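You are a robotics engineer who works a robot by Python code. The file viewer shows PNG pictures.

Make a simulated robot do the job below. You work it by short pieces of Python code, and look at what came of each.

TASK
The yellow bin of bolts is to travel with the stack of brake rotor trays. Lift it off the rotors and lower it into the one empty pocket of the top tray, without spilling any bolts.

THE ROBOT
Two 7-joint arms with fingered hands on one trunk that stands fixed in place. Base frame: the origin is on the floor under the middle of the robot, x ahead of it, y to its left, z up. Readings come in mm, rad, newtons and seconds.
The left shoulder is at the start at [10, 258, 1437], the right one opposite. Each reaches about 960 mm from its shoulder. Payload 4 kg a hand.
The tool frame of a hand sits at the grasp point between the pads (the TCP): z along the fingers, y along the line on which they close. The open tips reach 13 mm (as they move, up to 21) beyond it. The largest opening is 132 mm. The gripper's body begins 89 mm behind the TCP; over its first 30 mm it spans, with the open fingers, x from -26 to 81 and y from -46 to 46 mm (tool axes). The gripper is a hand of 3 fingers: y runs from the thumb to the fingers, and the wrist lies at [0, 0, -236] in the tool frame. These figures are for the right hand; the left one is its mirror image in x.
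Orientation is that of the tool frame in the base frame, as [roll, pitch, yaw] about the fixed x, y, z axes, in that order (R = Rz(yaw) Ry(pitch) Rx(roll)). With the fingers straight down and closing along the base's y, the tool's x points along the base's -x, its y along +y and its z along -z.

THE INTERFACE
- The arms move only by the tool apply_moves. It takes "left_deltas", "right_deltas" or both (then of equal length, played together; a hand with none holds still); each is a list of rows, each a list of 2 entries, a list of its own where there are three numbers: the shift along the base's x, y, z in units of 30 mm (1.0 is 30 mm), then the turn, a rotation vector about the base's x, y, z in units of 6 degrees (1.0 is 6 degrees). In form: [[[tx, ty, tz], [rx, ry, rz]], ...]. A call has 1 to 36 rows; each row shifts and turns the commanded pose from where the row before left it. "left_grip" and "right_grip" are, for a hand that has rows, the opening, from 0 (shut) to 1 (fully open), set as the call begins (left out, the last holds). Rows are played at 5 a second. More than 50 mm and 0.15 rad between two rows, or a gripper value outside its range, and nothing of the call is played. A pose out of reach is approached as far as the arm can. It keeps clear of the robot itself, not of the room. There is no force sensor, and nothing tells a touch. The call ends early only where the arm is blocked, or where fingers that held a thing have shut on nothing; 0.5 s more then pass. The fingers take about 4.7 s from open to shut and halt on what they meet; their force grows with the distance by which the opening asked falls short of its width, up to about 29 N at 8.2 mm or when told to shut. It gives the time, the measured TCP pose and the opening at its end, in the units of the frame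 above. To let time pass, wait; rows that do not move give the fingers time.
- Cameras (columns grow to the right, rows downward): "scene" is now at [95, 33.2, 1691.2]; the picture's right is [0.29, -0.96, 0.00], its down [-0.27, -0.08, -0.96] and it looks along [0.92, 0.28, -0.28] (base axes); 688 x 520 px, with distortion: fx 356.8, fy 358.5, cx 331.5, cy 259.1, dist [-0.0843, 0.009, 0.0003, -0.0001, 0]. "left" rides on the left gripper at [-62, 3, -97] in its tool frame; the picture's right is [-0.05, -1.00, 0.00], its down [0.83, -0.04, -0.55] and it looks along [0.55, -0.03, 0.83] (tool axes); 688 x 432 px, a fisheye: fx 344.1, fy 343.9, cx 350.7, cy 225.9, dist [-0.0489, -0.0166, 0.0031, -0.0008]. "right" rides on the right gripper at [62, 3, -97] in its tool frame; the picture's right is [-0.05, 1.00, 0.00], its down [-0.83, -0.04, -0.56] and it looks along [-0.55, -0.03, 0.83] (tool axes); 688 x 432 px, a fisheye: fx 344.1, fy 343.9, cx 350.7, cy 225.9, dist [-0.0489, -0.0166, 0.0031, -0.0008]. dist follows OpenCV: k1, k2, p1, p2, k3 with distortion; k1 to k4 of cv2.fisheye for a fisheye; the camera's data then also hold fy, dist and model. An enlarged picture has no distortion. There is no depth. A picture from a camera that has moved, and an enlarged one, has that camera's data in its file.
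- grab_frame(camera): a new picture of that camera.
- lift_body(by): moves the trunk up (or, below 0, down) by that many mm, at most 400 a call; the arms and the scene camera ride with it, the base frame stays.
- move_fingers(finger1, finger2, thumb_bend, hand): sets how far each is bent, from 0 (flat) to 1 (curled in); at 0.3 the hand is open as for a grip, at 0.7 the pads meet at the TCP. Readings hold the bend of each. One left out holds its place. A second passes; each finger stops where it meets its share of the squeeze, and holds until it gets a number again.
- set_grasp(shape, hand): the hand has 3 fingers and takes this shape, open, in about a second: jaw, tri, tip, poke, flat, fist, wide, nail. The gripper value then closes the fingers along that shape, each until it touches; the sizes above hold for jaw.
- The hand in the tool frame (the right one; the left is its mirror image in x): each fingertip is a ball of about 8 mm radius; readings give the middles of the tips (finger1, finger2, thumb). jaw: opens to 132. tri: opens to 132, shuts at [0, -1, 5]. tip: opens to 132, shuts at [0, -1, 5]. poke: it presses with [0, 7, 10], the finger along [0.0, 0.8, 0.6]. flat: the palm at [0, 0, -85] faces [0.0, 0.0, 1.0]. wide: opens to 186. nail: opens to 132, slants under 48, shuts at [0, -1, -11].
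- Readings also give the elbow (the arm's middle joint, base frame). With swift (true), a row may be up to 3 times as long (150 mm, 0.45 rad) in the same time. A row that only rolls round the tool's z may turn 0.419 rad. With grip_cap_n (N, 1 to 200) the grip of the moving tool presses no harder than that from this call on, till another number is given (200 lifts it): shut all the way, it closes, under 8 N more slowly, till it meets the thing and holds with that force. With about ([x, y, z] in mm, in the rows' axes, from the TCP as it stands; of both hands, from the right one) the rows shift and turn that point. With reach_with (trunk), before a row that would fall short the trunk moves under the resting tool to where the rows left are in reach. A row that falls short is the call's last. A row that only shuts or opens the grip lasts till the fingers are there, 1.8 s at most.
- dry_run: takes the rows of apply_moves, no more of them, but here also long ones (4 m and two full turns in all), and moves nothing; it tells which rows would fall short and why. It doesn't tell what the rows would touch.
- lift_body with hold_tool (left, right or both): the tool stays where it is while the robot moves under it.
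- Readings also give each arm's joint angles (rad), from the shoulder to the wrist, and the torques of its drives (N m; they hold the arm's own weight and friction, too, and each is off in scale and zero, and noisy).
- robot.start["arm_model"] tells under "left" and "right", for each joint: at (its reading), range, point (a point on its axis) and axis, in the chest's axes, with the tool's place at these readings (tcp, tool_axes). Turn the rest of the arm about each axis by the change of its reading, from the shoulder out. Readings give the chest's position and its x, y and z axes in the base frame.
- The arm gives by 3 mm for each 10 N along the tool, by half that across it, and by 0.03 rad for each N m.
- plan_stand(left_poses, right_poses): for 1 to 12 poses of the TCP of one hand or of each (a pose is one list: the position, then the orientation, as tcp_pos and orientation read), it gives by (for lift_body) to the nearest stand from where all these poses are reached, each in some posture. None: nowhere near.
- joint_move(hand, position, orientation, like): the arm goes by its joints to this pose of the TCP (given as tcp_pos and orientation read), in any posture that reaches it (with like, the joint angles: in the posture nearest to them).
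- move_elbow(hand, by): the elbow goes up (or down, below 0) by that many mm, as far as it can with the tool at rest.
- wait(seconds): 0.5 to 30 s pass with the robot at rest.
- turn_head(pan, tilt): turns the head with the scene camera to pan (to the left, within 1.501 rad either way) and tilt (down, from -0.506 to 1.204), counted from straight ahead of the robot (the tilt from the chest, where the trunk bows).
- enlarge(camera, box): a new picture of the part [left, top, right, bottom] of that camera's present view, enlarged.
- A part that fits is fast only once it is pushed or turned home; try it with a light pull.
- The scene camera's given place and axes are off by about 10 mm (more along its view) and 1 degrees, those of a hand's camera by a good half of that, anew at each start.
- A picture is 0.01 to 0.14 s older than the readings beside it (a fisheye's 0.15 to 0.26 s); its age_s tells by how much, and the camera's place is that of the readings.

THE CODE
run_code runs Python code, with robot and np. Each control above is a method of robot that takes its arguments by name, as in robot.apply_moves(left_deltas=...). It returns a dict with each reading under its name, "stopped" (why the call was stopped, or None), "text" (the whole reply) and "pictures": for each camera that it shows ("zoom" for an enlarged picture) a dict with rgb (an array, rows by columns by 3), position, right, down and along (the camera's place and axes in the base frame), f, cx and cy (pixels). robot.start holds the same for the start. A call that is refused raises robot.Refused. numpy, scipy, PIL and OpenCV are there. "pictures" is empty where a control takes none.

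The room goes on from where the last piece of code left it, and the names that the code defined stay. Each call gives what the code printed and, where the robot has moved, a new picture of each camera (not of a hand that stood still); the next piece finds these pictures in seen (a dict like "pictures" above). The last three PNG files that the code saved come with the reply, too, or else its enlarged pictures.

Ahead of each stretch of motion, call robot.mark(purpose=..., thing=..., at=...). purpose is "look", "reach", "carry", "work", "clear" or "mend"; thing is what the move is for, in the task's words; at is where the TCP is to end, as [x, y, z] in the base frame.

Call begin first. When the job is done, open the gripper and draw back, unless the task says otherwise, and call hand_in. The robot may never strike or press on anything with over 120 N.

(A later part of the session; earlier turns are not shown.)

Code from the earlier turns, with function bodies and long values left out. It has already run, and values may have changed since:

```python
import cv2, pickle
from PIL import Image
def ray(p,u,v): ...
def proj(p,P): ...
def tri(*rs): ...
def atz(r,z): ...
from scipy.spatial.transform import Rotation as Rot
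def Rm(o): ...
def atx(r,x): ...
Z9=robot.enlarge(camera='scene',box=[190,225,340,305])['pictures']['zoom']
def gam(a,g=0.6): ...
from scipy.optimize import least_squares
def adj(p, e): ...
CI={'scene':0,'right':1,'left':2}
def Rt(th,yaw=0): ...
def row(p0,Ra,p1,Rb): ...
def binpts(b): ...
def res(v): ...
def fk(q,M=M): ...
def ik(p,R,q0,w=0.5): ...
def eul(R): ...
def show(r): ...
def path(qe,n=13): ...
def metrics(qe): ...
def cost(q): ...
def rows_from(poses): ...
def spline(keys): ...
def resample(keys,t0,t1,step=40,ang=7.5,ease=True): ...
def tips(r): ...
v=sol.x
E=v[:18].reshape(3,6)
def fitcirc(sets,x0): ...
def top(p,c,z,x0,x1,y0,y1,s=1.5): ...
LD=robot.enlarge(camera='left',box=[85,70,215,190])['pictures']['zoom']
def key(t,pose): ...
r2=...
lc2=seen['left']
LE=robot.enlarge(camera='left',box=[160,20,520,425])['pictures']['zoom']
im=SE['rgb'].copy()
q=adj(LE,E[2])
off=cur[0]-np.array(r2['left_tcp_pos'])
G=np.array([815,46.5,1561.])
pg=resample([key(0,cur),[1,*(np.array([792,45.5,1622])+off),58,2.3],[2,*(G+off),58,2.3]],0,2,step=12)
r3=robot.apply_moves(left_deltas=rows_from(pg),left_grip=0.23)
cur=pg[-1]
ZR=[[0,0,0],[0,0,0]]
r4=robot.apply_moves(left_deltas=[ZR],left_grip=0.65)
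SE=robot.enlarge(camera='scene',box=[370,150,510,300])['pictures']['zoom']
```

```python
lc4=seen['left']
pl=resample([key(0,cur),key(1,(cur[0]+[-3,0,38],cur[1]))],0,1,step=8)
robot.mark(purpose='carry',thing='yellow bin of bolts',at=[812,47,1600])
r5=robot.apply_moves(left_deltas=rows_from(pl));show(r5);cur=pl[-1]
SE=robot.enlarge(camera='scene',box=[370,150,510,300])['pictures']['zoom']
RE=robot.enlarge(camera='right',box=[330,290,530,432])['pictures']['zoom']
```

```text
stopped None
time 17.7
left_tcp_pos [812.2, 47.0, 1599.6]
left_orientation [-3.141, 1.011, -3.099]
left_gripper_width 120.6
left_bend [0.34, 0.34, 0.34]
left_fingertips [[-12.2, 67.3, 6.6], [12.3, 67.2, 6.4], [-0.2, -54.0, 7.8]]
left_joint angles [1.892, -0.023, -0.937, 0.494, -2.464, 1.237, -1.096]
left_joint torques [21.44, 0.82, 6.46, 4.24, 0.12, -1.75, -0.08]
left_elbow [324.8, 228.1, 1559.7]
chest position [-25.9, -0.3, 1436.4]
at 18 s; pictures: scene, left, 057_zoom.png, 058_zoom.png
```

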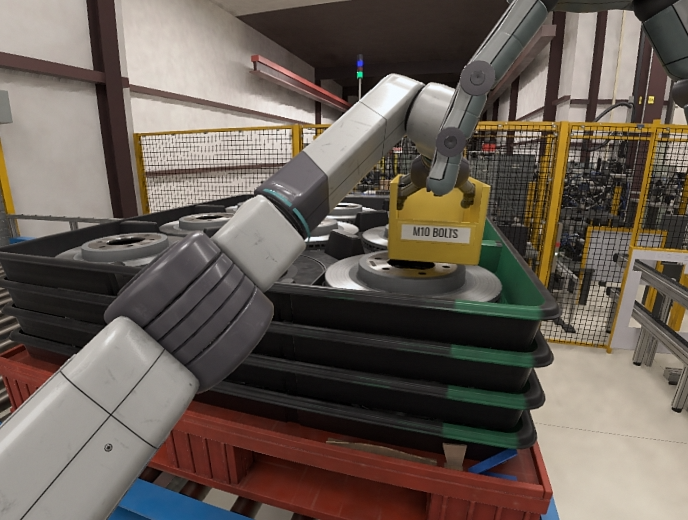

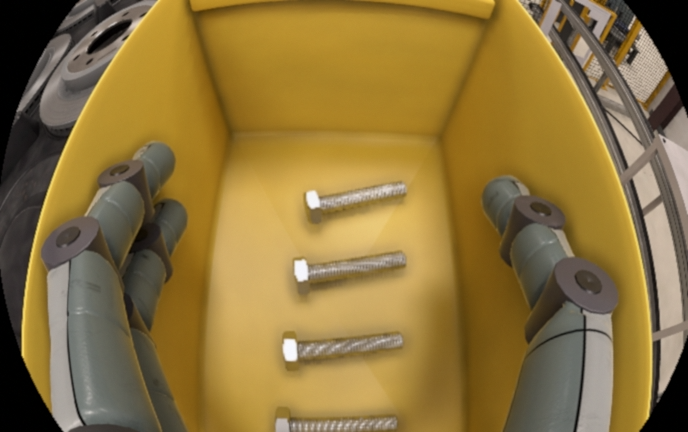

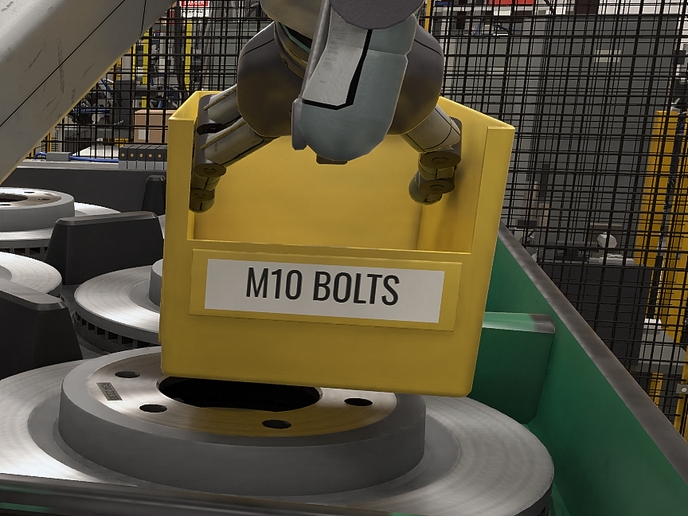

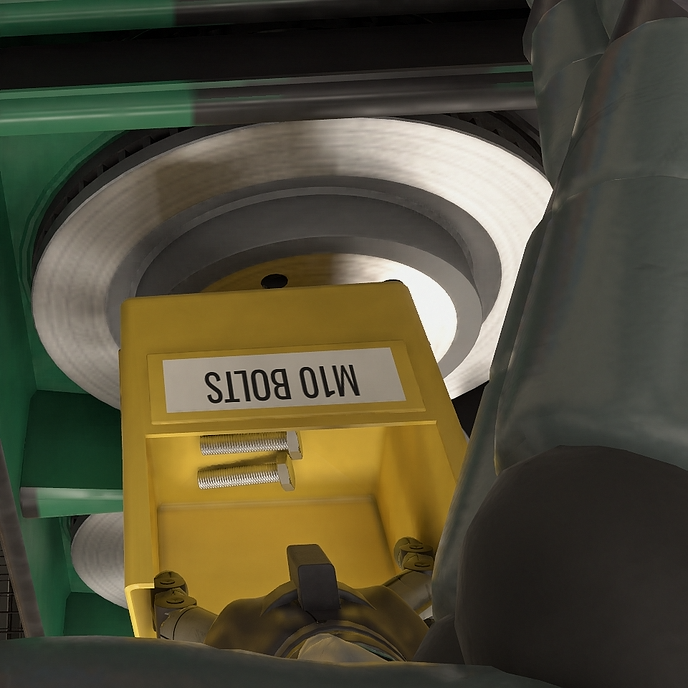

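```python
lc5=seen['left']
c0=cur[0]
pcar=resample([key(0,cur),[1,*(c0+[-1,60,8]),58,2.1],[5,*(c0+[-4,330,6]),58,1.0],[6,*(c0+[-4,386,-14]),58,0.8],[7,*(c0+[-4,392,-56]),58,0.8]],0,7,step=20)
print(len(pcar))
d=robot.dry_run(left_deltas=rows_from(pcar));print(d['text'])
if 'every row' in d['text']:
    robot.mark(purpose='carry',thing='yellow bin of bolts',at=[808,439,1525])
    r6=robot.apply_moves(left_deltas=rows_from(pcar));show(r6);cur=pcar[-1]
    SF=robot.enlarge(camera='scene',box=[150,170,350,320])['pictures']['zoom']
    RF=robot.enlarge(camera='right',box=[560,250,660,400])['pictures']['zoom']
```

```text
25
every row is in reach
left fingertips at the last pose, as now bent (base frame): [[819.0, 506.0, 1551.0], [806.0, 505.0, 1531.0], [816.0, 384.0, 1540.0]]
stopped None
time 22.9
left_tcp_pos [809.1, 439.3, 1542.2]
left_orientation [-3.132, 1.013, -3.121]
left_gripper_width 120.8
left_bend [0.33, 0.33, 0.34]
left_fingertips [[-11.5, 68.8, 4.8], [12.0, 67.6, 6.6], [0.1, -53.0, 9.2]]
left_joint angles [1.625, 0.689, -0.78, 0.813, -2.142, 1.152, -1.606]
left_joint torques [20.24, -0.86, 9.34, 5.06, 1.26, -1.96, -0.11]
left_elbow [284.1, 458.2, 1472.9]
chest position [-25.1, 1.2, 1436.7]
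at 23 s; pictures: scene, left, 062_zoom.png, 063_zoom.png
```

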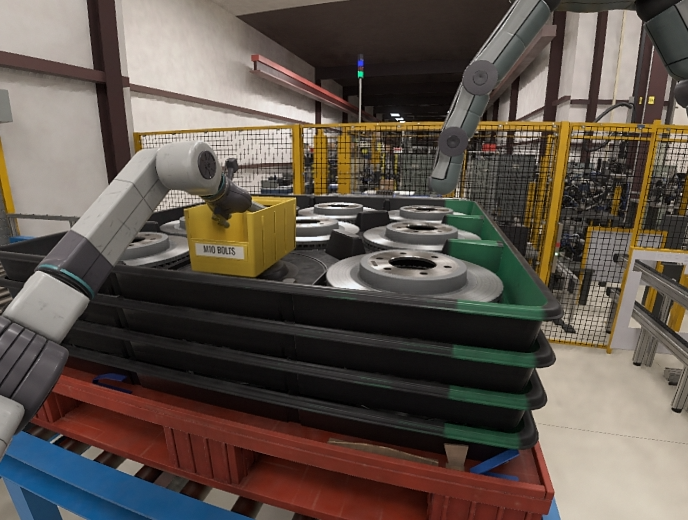

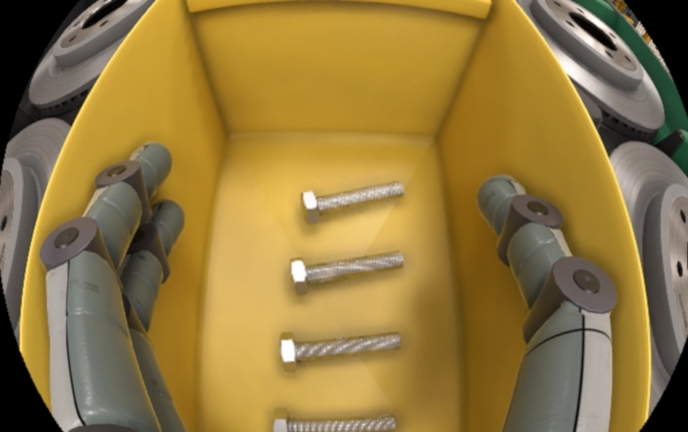

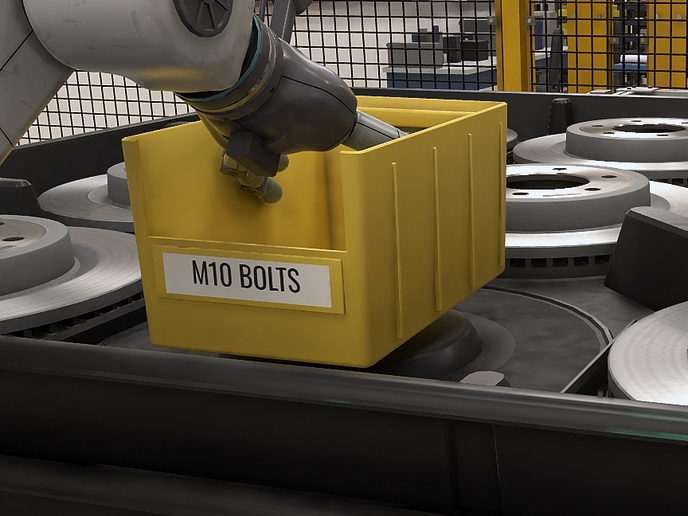

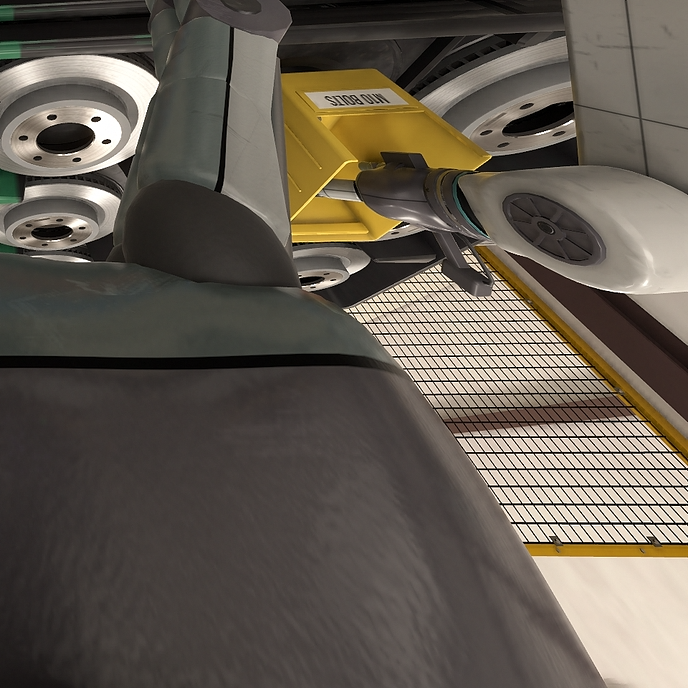

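```python
loc=binpts(np.r_[0,0,0,0,v[22:]])
def fitbin(ob):
    def f(x):
        R=Rot.from_euler('xyz',x[3:],degrees=True).as_matrix()
        return np.concatenate([proj(adj(p,E[CI[c]]),x[:3]+R@loc[k])[0]-uv for c,p,d in ob for k,uv in d.items()])
    s=least_squares(f,[790,445,1460,0,0,0]);return s.x,s.fun
print(fitbin([('scene',SF,{'FTL':(121,139),'FTR':(357,153),'BTR':(507,102),'FBL':(150,344),'FBR':(367,368),'BBR':(505,269),'aTL':(162,252),'aTR':(329,265),'aBL':(166,292),'aBR':(331,307)}),
 ('right',RF,{'FTL':(492,158),'FTR':(348,162),'FBL':(376,68)})]))
# boss top: same centre as the ring
for zt in (1440,1444,1448):
    for cn,p,uvs in [('left',LD,[(179,425),(205,355),(280,292),(420,251),(520,262),(585,305),(594,380),(540,455)]),('scene',Z9,[(125,264),(170,238),(240,224),(320,219),(390,228),(436,252),(400,285)])]:
        Q=np.array([atz(ray(adj(p,E[CI[cn]]),*uv),zt)[:2] for uv in uvs])
        print(zt,cn,least_squares(lambda c:np.linalg.norm(Q-c[:2],axis=1)-c[2],[790,445,75]).x)
```

```text
(array([ 789.95,  449.27, 1459.37,    0.79,   -0.24,    2.62]), array([-1.87,  0.36,  0.05,  0.04,  0.37,  1.3 , -1.02, -1.03, -0.99,
       -2.35, -0.02, -0.13,  1.63, -0.16, -0.24,  0.55,  2.36,  0.1 ,
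        0.83,  0.18,  0.73, -2.56, -0.23, -1.32,  0.76,  0.82]))
1440 left [794.32 448.33  78.81]
1440 scene [796.76 451.58  78.07]
1444 left [789.69 445.56  77.69]
1444 scene [785.24 444.68  76.77]
1448 left [785.07 442.8   76.58]
1448 scene [773.72 437.78  75.47]
at 23 s; pictures: none, as the robot has not moved
```

```python
pl=resample([key(0,cur),key(1,(cur[0]+[-1,-3,-18],cur[1]))],0,1,step=5)
robot.mark(purpose='carry',thing='yellow bin of bolts',at=[808,436,1524])
r7=robot.apply_moves(left_deltas=rows_from(pl));show(r7);cur=pl[-1]
SF=robot.enlarge(camera='scene',box=[150,170,350,320])['pictures']['zoom']
```

```text
stopped None
time 24.6
left_tcp_pos [807.1, 437.3, 1526.4]
left_orientation [-3.12, 1.013, -3.109]
left_gripper_width 121.4
left_bend [0.33, 0.33, 0.34]
left_fingertips [[-12.4, 69.1, 5.7], [12.0, 67.6, 6.6], [0.2, -52.1, 8.2]]
left_joint angles [1.588, 0.71, -0.784, 0.857, -2.135, 1.136, -1.578]
left_joint torques [15.84, -1.63, 5.92, 4.49, 0.88, 0.03, -0.58]
left_elbow [279.9, 462.3, 1465.2]
chest position [-26.2, 2.9, 1437.1]
at 25 s; pictures: scene, left, 066_zoom.png
```

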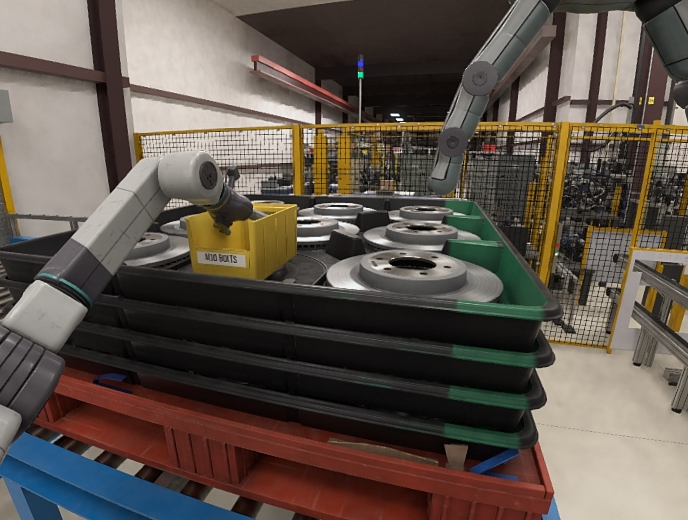

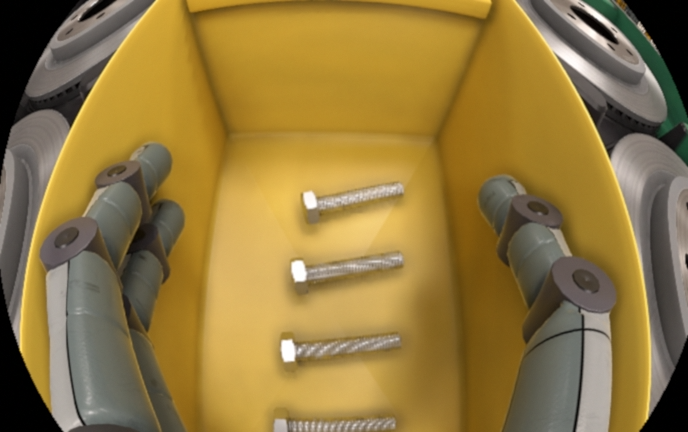

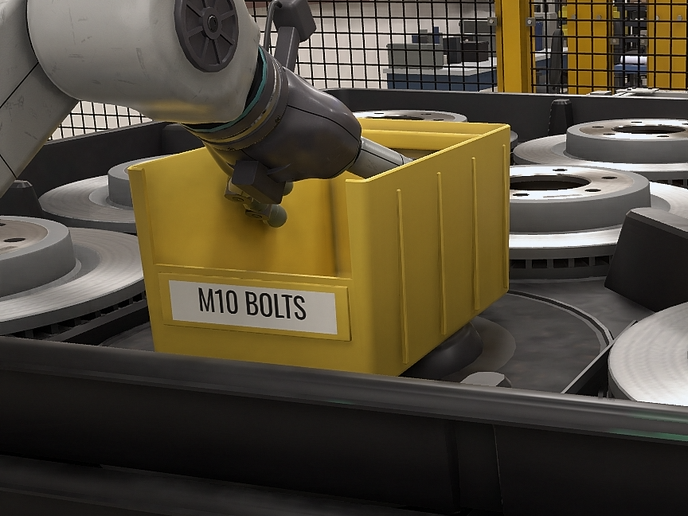

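```python
robot.mark(purpose='clear',thing='yellow bin of bolts',at=[808,442,1527])
pr=[cur]+[(cur[0]+np.array([0,6,2.5])*s,cur[1]) for s in (.1,.3,.5,.65,.8,.9,.95,1,1,1)]
r8=robot.apply_moves(left_deltas=rows_from(pr),left_grip=0.2);show(r8);cur=pr[-1]
SF=robot.enlarge(camera='scene',box=[150,170,350,320])['pictures']['zoom']
```

```text
stopped None
time 28.7
left_tcp_pos [808.0, 442.7, 1528.9]
left_orientation [3.14, 1.014, -3.13]
left_gripper_width 37.3
left_bend [0.59, 0.59, 0.59]
left_fingertips [[-11.9, 26.0, 4.9], [10.9, 26.3, 5.0], [-0.2, -28.1, 3.7]]
left_joint angles [1.595, 0.71, -0.784, 0.845, -2.135, 1.138, -1.597]
left_joint torques [17.06, -0.61, 7.07, 3.87, 0.73, -0.7, 0.06]
left_elbow [278.1, 462.3, 1462.9]
chest position [-26.1, 2.8, 1437.0]
at 29 s; pictures: scene, left, 069_zoom.png
```

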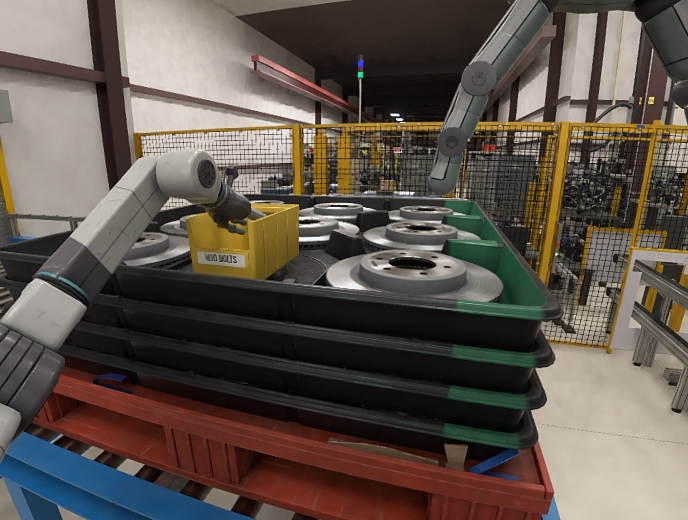

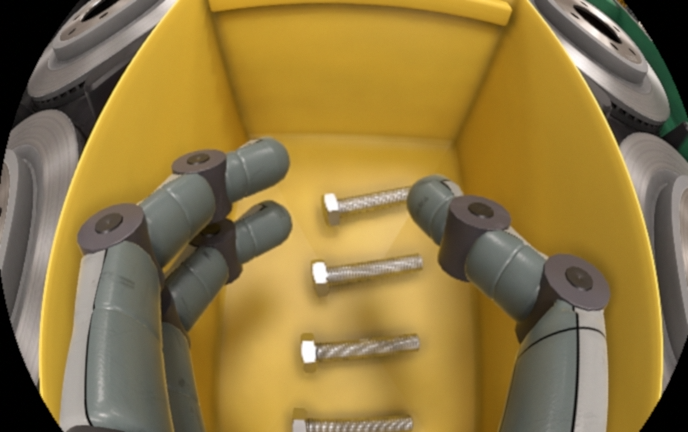

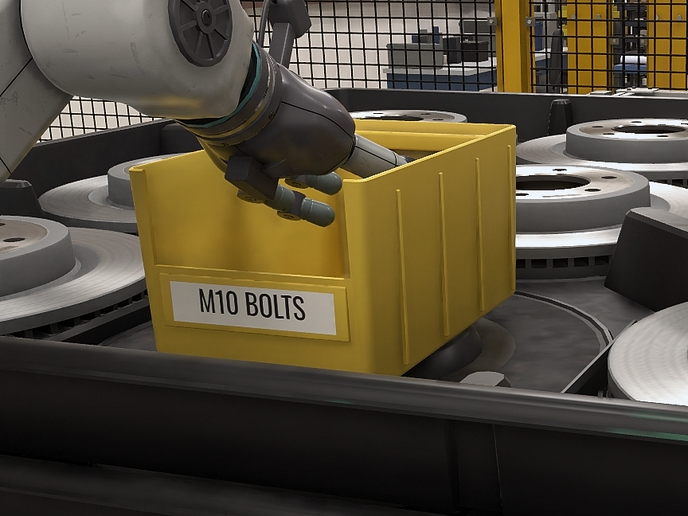

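```python
c0=cur[0]
keys=[key(0,cur),[1,*(c0+[-55,-1,82]),58,0.8],[3,*(c0+[-260,-8,150]),58,0.8]]
p1=resample(keys,0,1,step=20);p2=resample(keys,1,3,step=22)
d=robot.dry_run(left_deltas=rows_from(p1+p2[1:]));print(d['text'])
if 'every row' in d['text']:
    robot.mark(purpose='clear',thing='yellow bin of bolts',at=[548,435,1679])
    r9=robot.apply_moves(left_deltas=rows_from(p1));cur=p1[-1]
    Image.fromarray(r9['pictures']['left']['rgb']).save('a.png')
    if r9['stopped'] is None:
        r10=robot.apply_moves(left_deltas=rows_from(p2),left_grip=1.0);show(r10);cur=p2[-1]
    SF=robot.enlarge(camera='scene',box=[150,170,350,320])['pictures']['zoom'];Image.fromarray(SF['rgb']).save('b.png')
    LF=robot.enlarge(camera='left',box=[200,0,490,200])['pictures']['zoom'];Image.fromarray(LF['rgb']).save('c.png')
```

```text
every row is in reach
left fingertips at the last pose, as now bent (base frame): [[558.0, 459.0, 1686.0], [545.0, 460.0, 1665.0], [551.0, 405.0, 1676.0]]
Traceback (most recent call last):
  File "code28", line 9, in <module>
    Image.fromarray(r9['pictures']['left']['rgb']).save('a.png')
                    ~~~~~~~~~~~~~~^^^^^^^^
KeyError: 'left'
at 30 s; pictures: scene, left
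```

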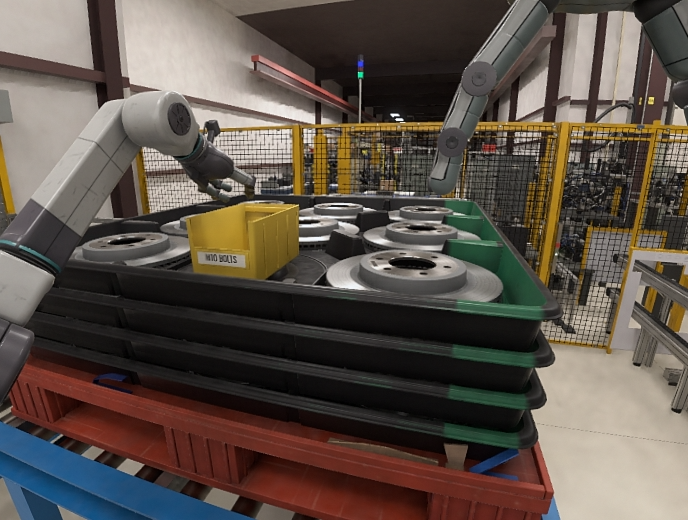

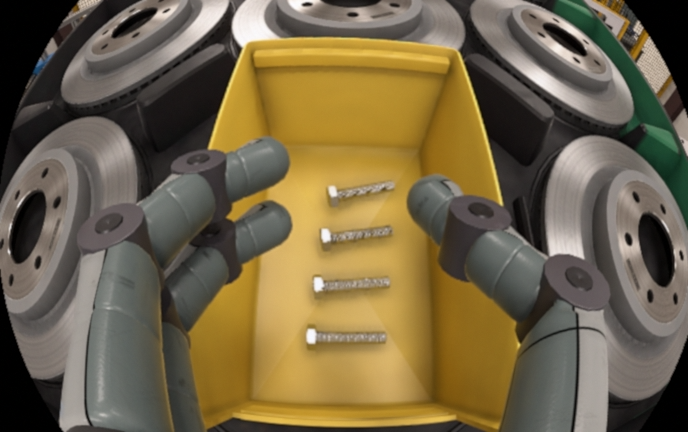

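```python
robot.mark(purpose='clear',thing='yellow bin of bolts',at=[548,435,1679])
r10=robot.apply_moves(left_deltas=rows_from(p2),left_grip=0.72);show(r10);cur=p2[-1]
SF=robot.enlarge(camera='scene',box=[150,170,350,320])['pictures']['zoom']
LF=robot.enlarge(camera='left',box=[200,0,490,200])['pictures']['zoom']
```

```text
stopped None
time 33.2
left_tcp_pos [548.1, 433.3, 1679.3]
left_orientation [3.14, 1.014, -3.13]
left_gripper_width 131.9
left_bend [0.29, 0.29, 0.3]
left_fingertips [[-11.8, 75.3, 4.6], [12.5, 75.1, 4.6], [0.2, -76.0, 3.0]]
left_joint angles [1.766, 1.091, -0.689, 1.506, -1.936, 1.665, -1.326]
left_joint torques [9.9, -2.02, 6.84, 0.18, 0.27, -0.69, 0.01]
left_elbow [177.1, 549.9, 1495.6]
chest position [-27.3, 3.6, 1435.4]
at 33 s; pictures: scene, left, 075_zoom.png, 076_zoom.png
```

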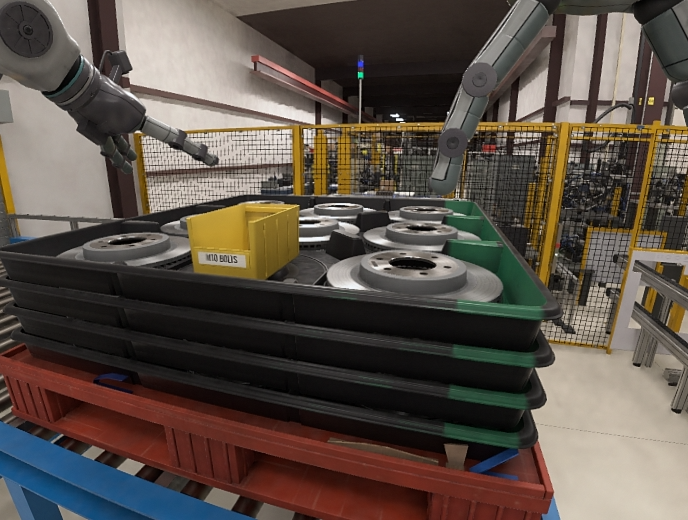

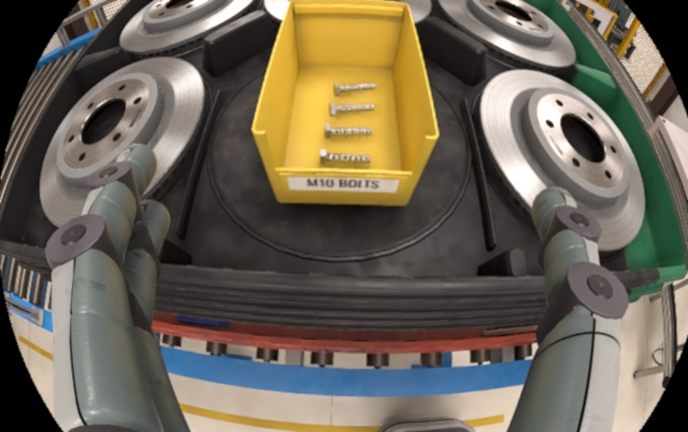

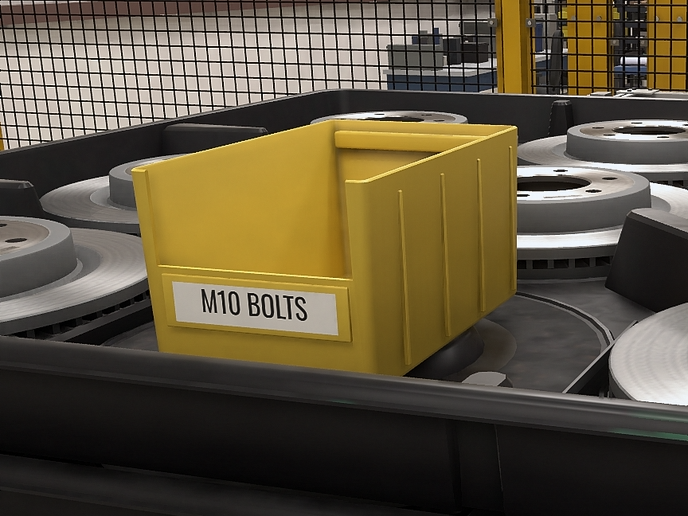

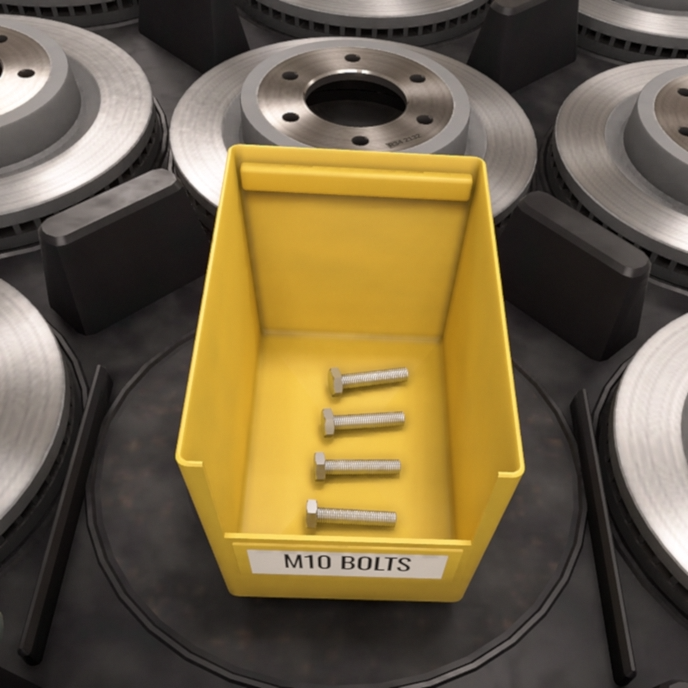

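Request:
hand_in()

```text
Handed in.
```

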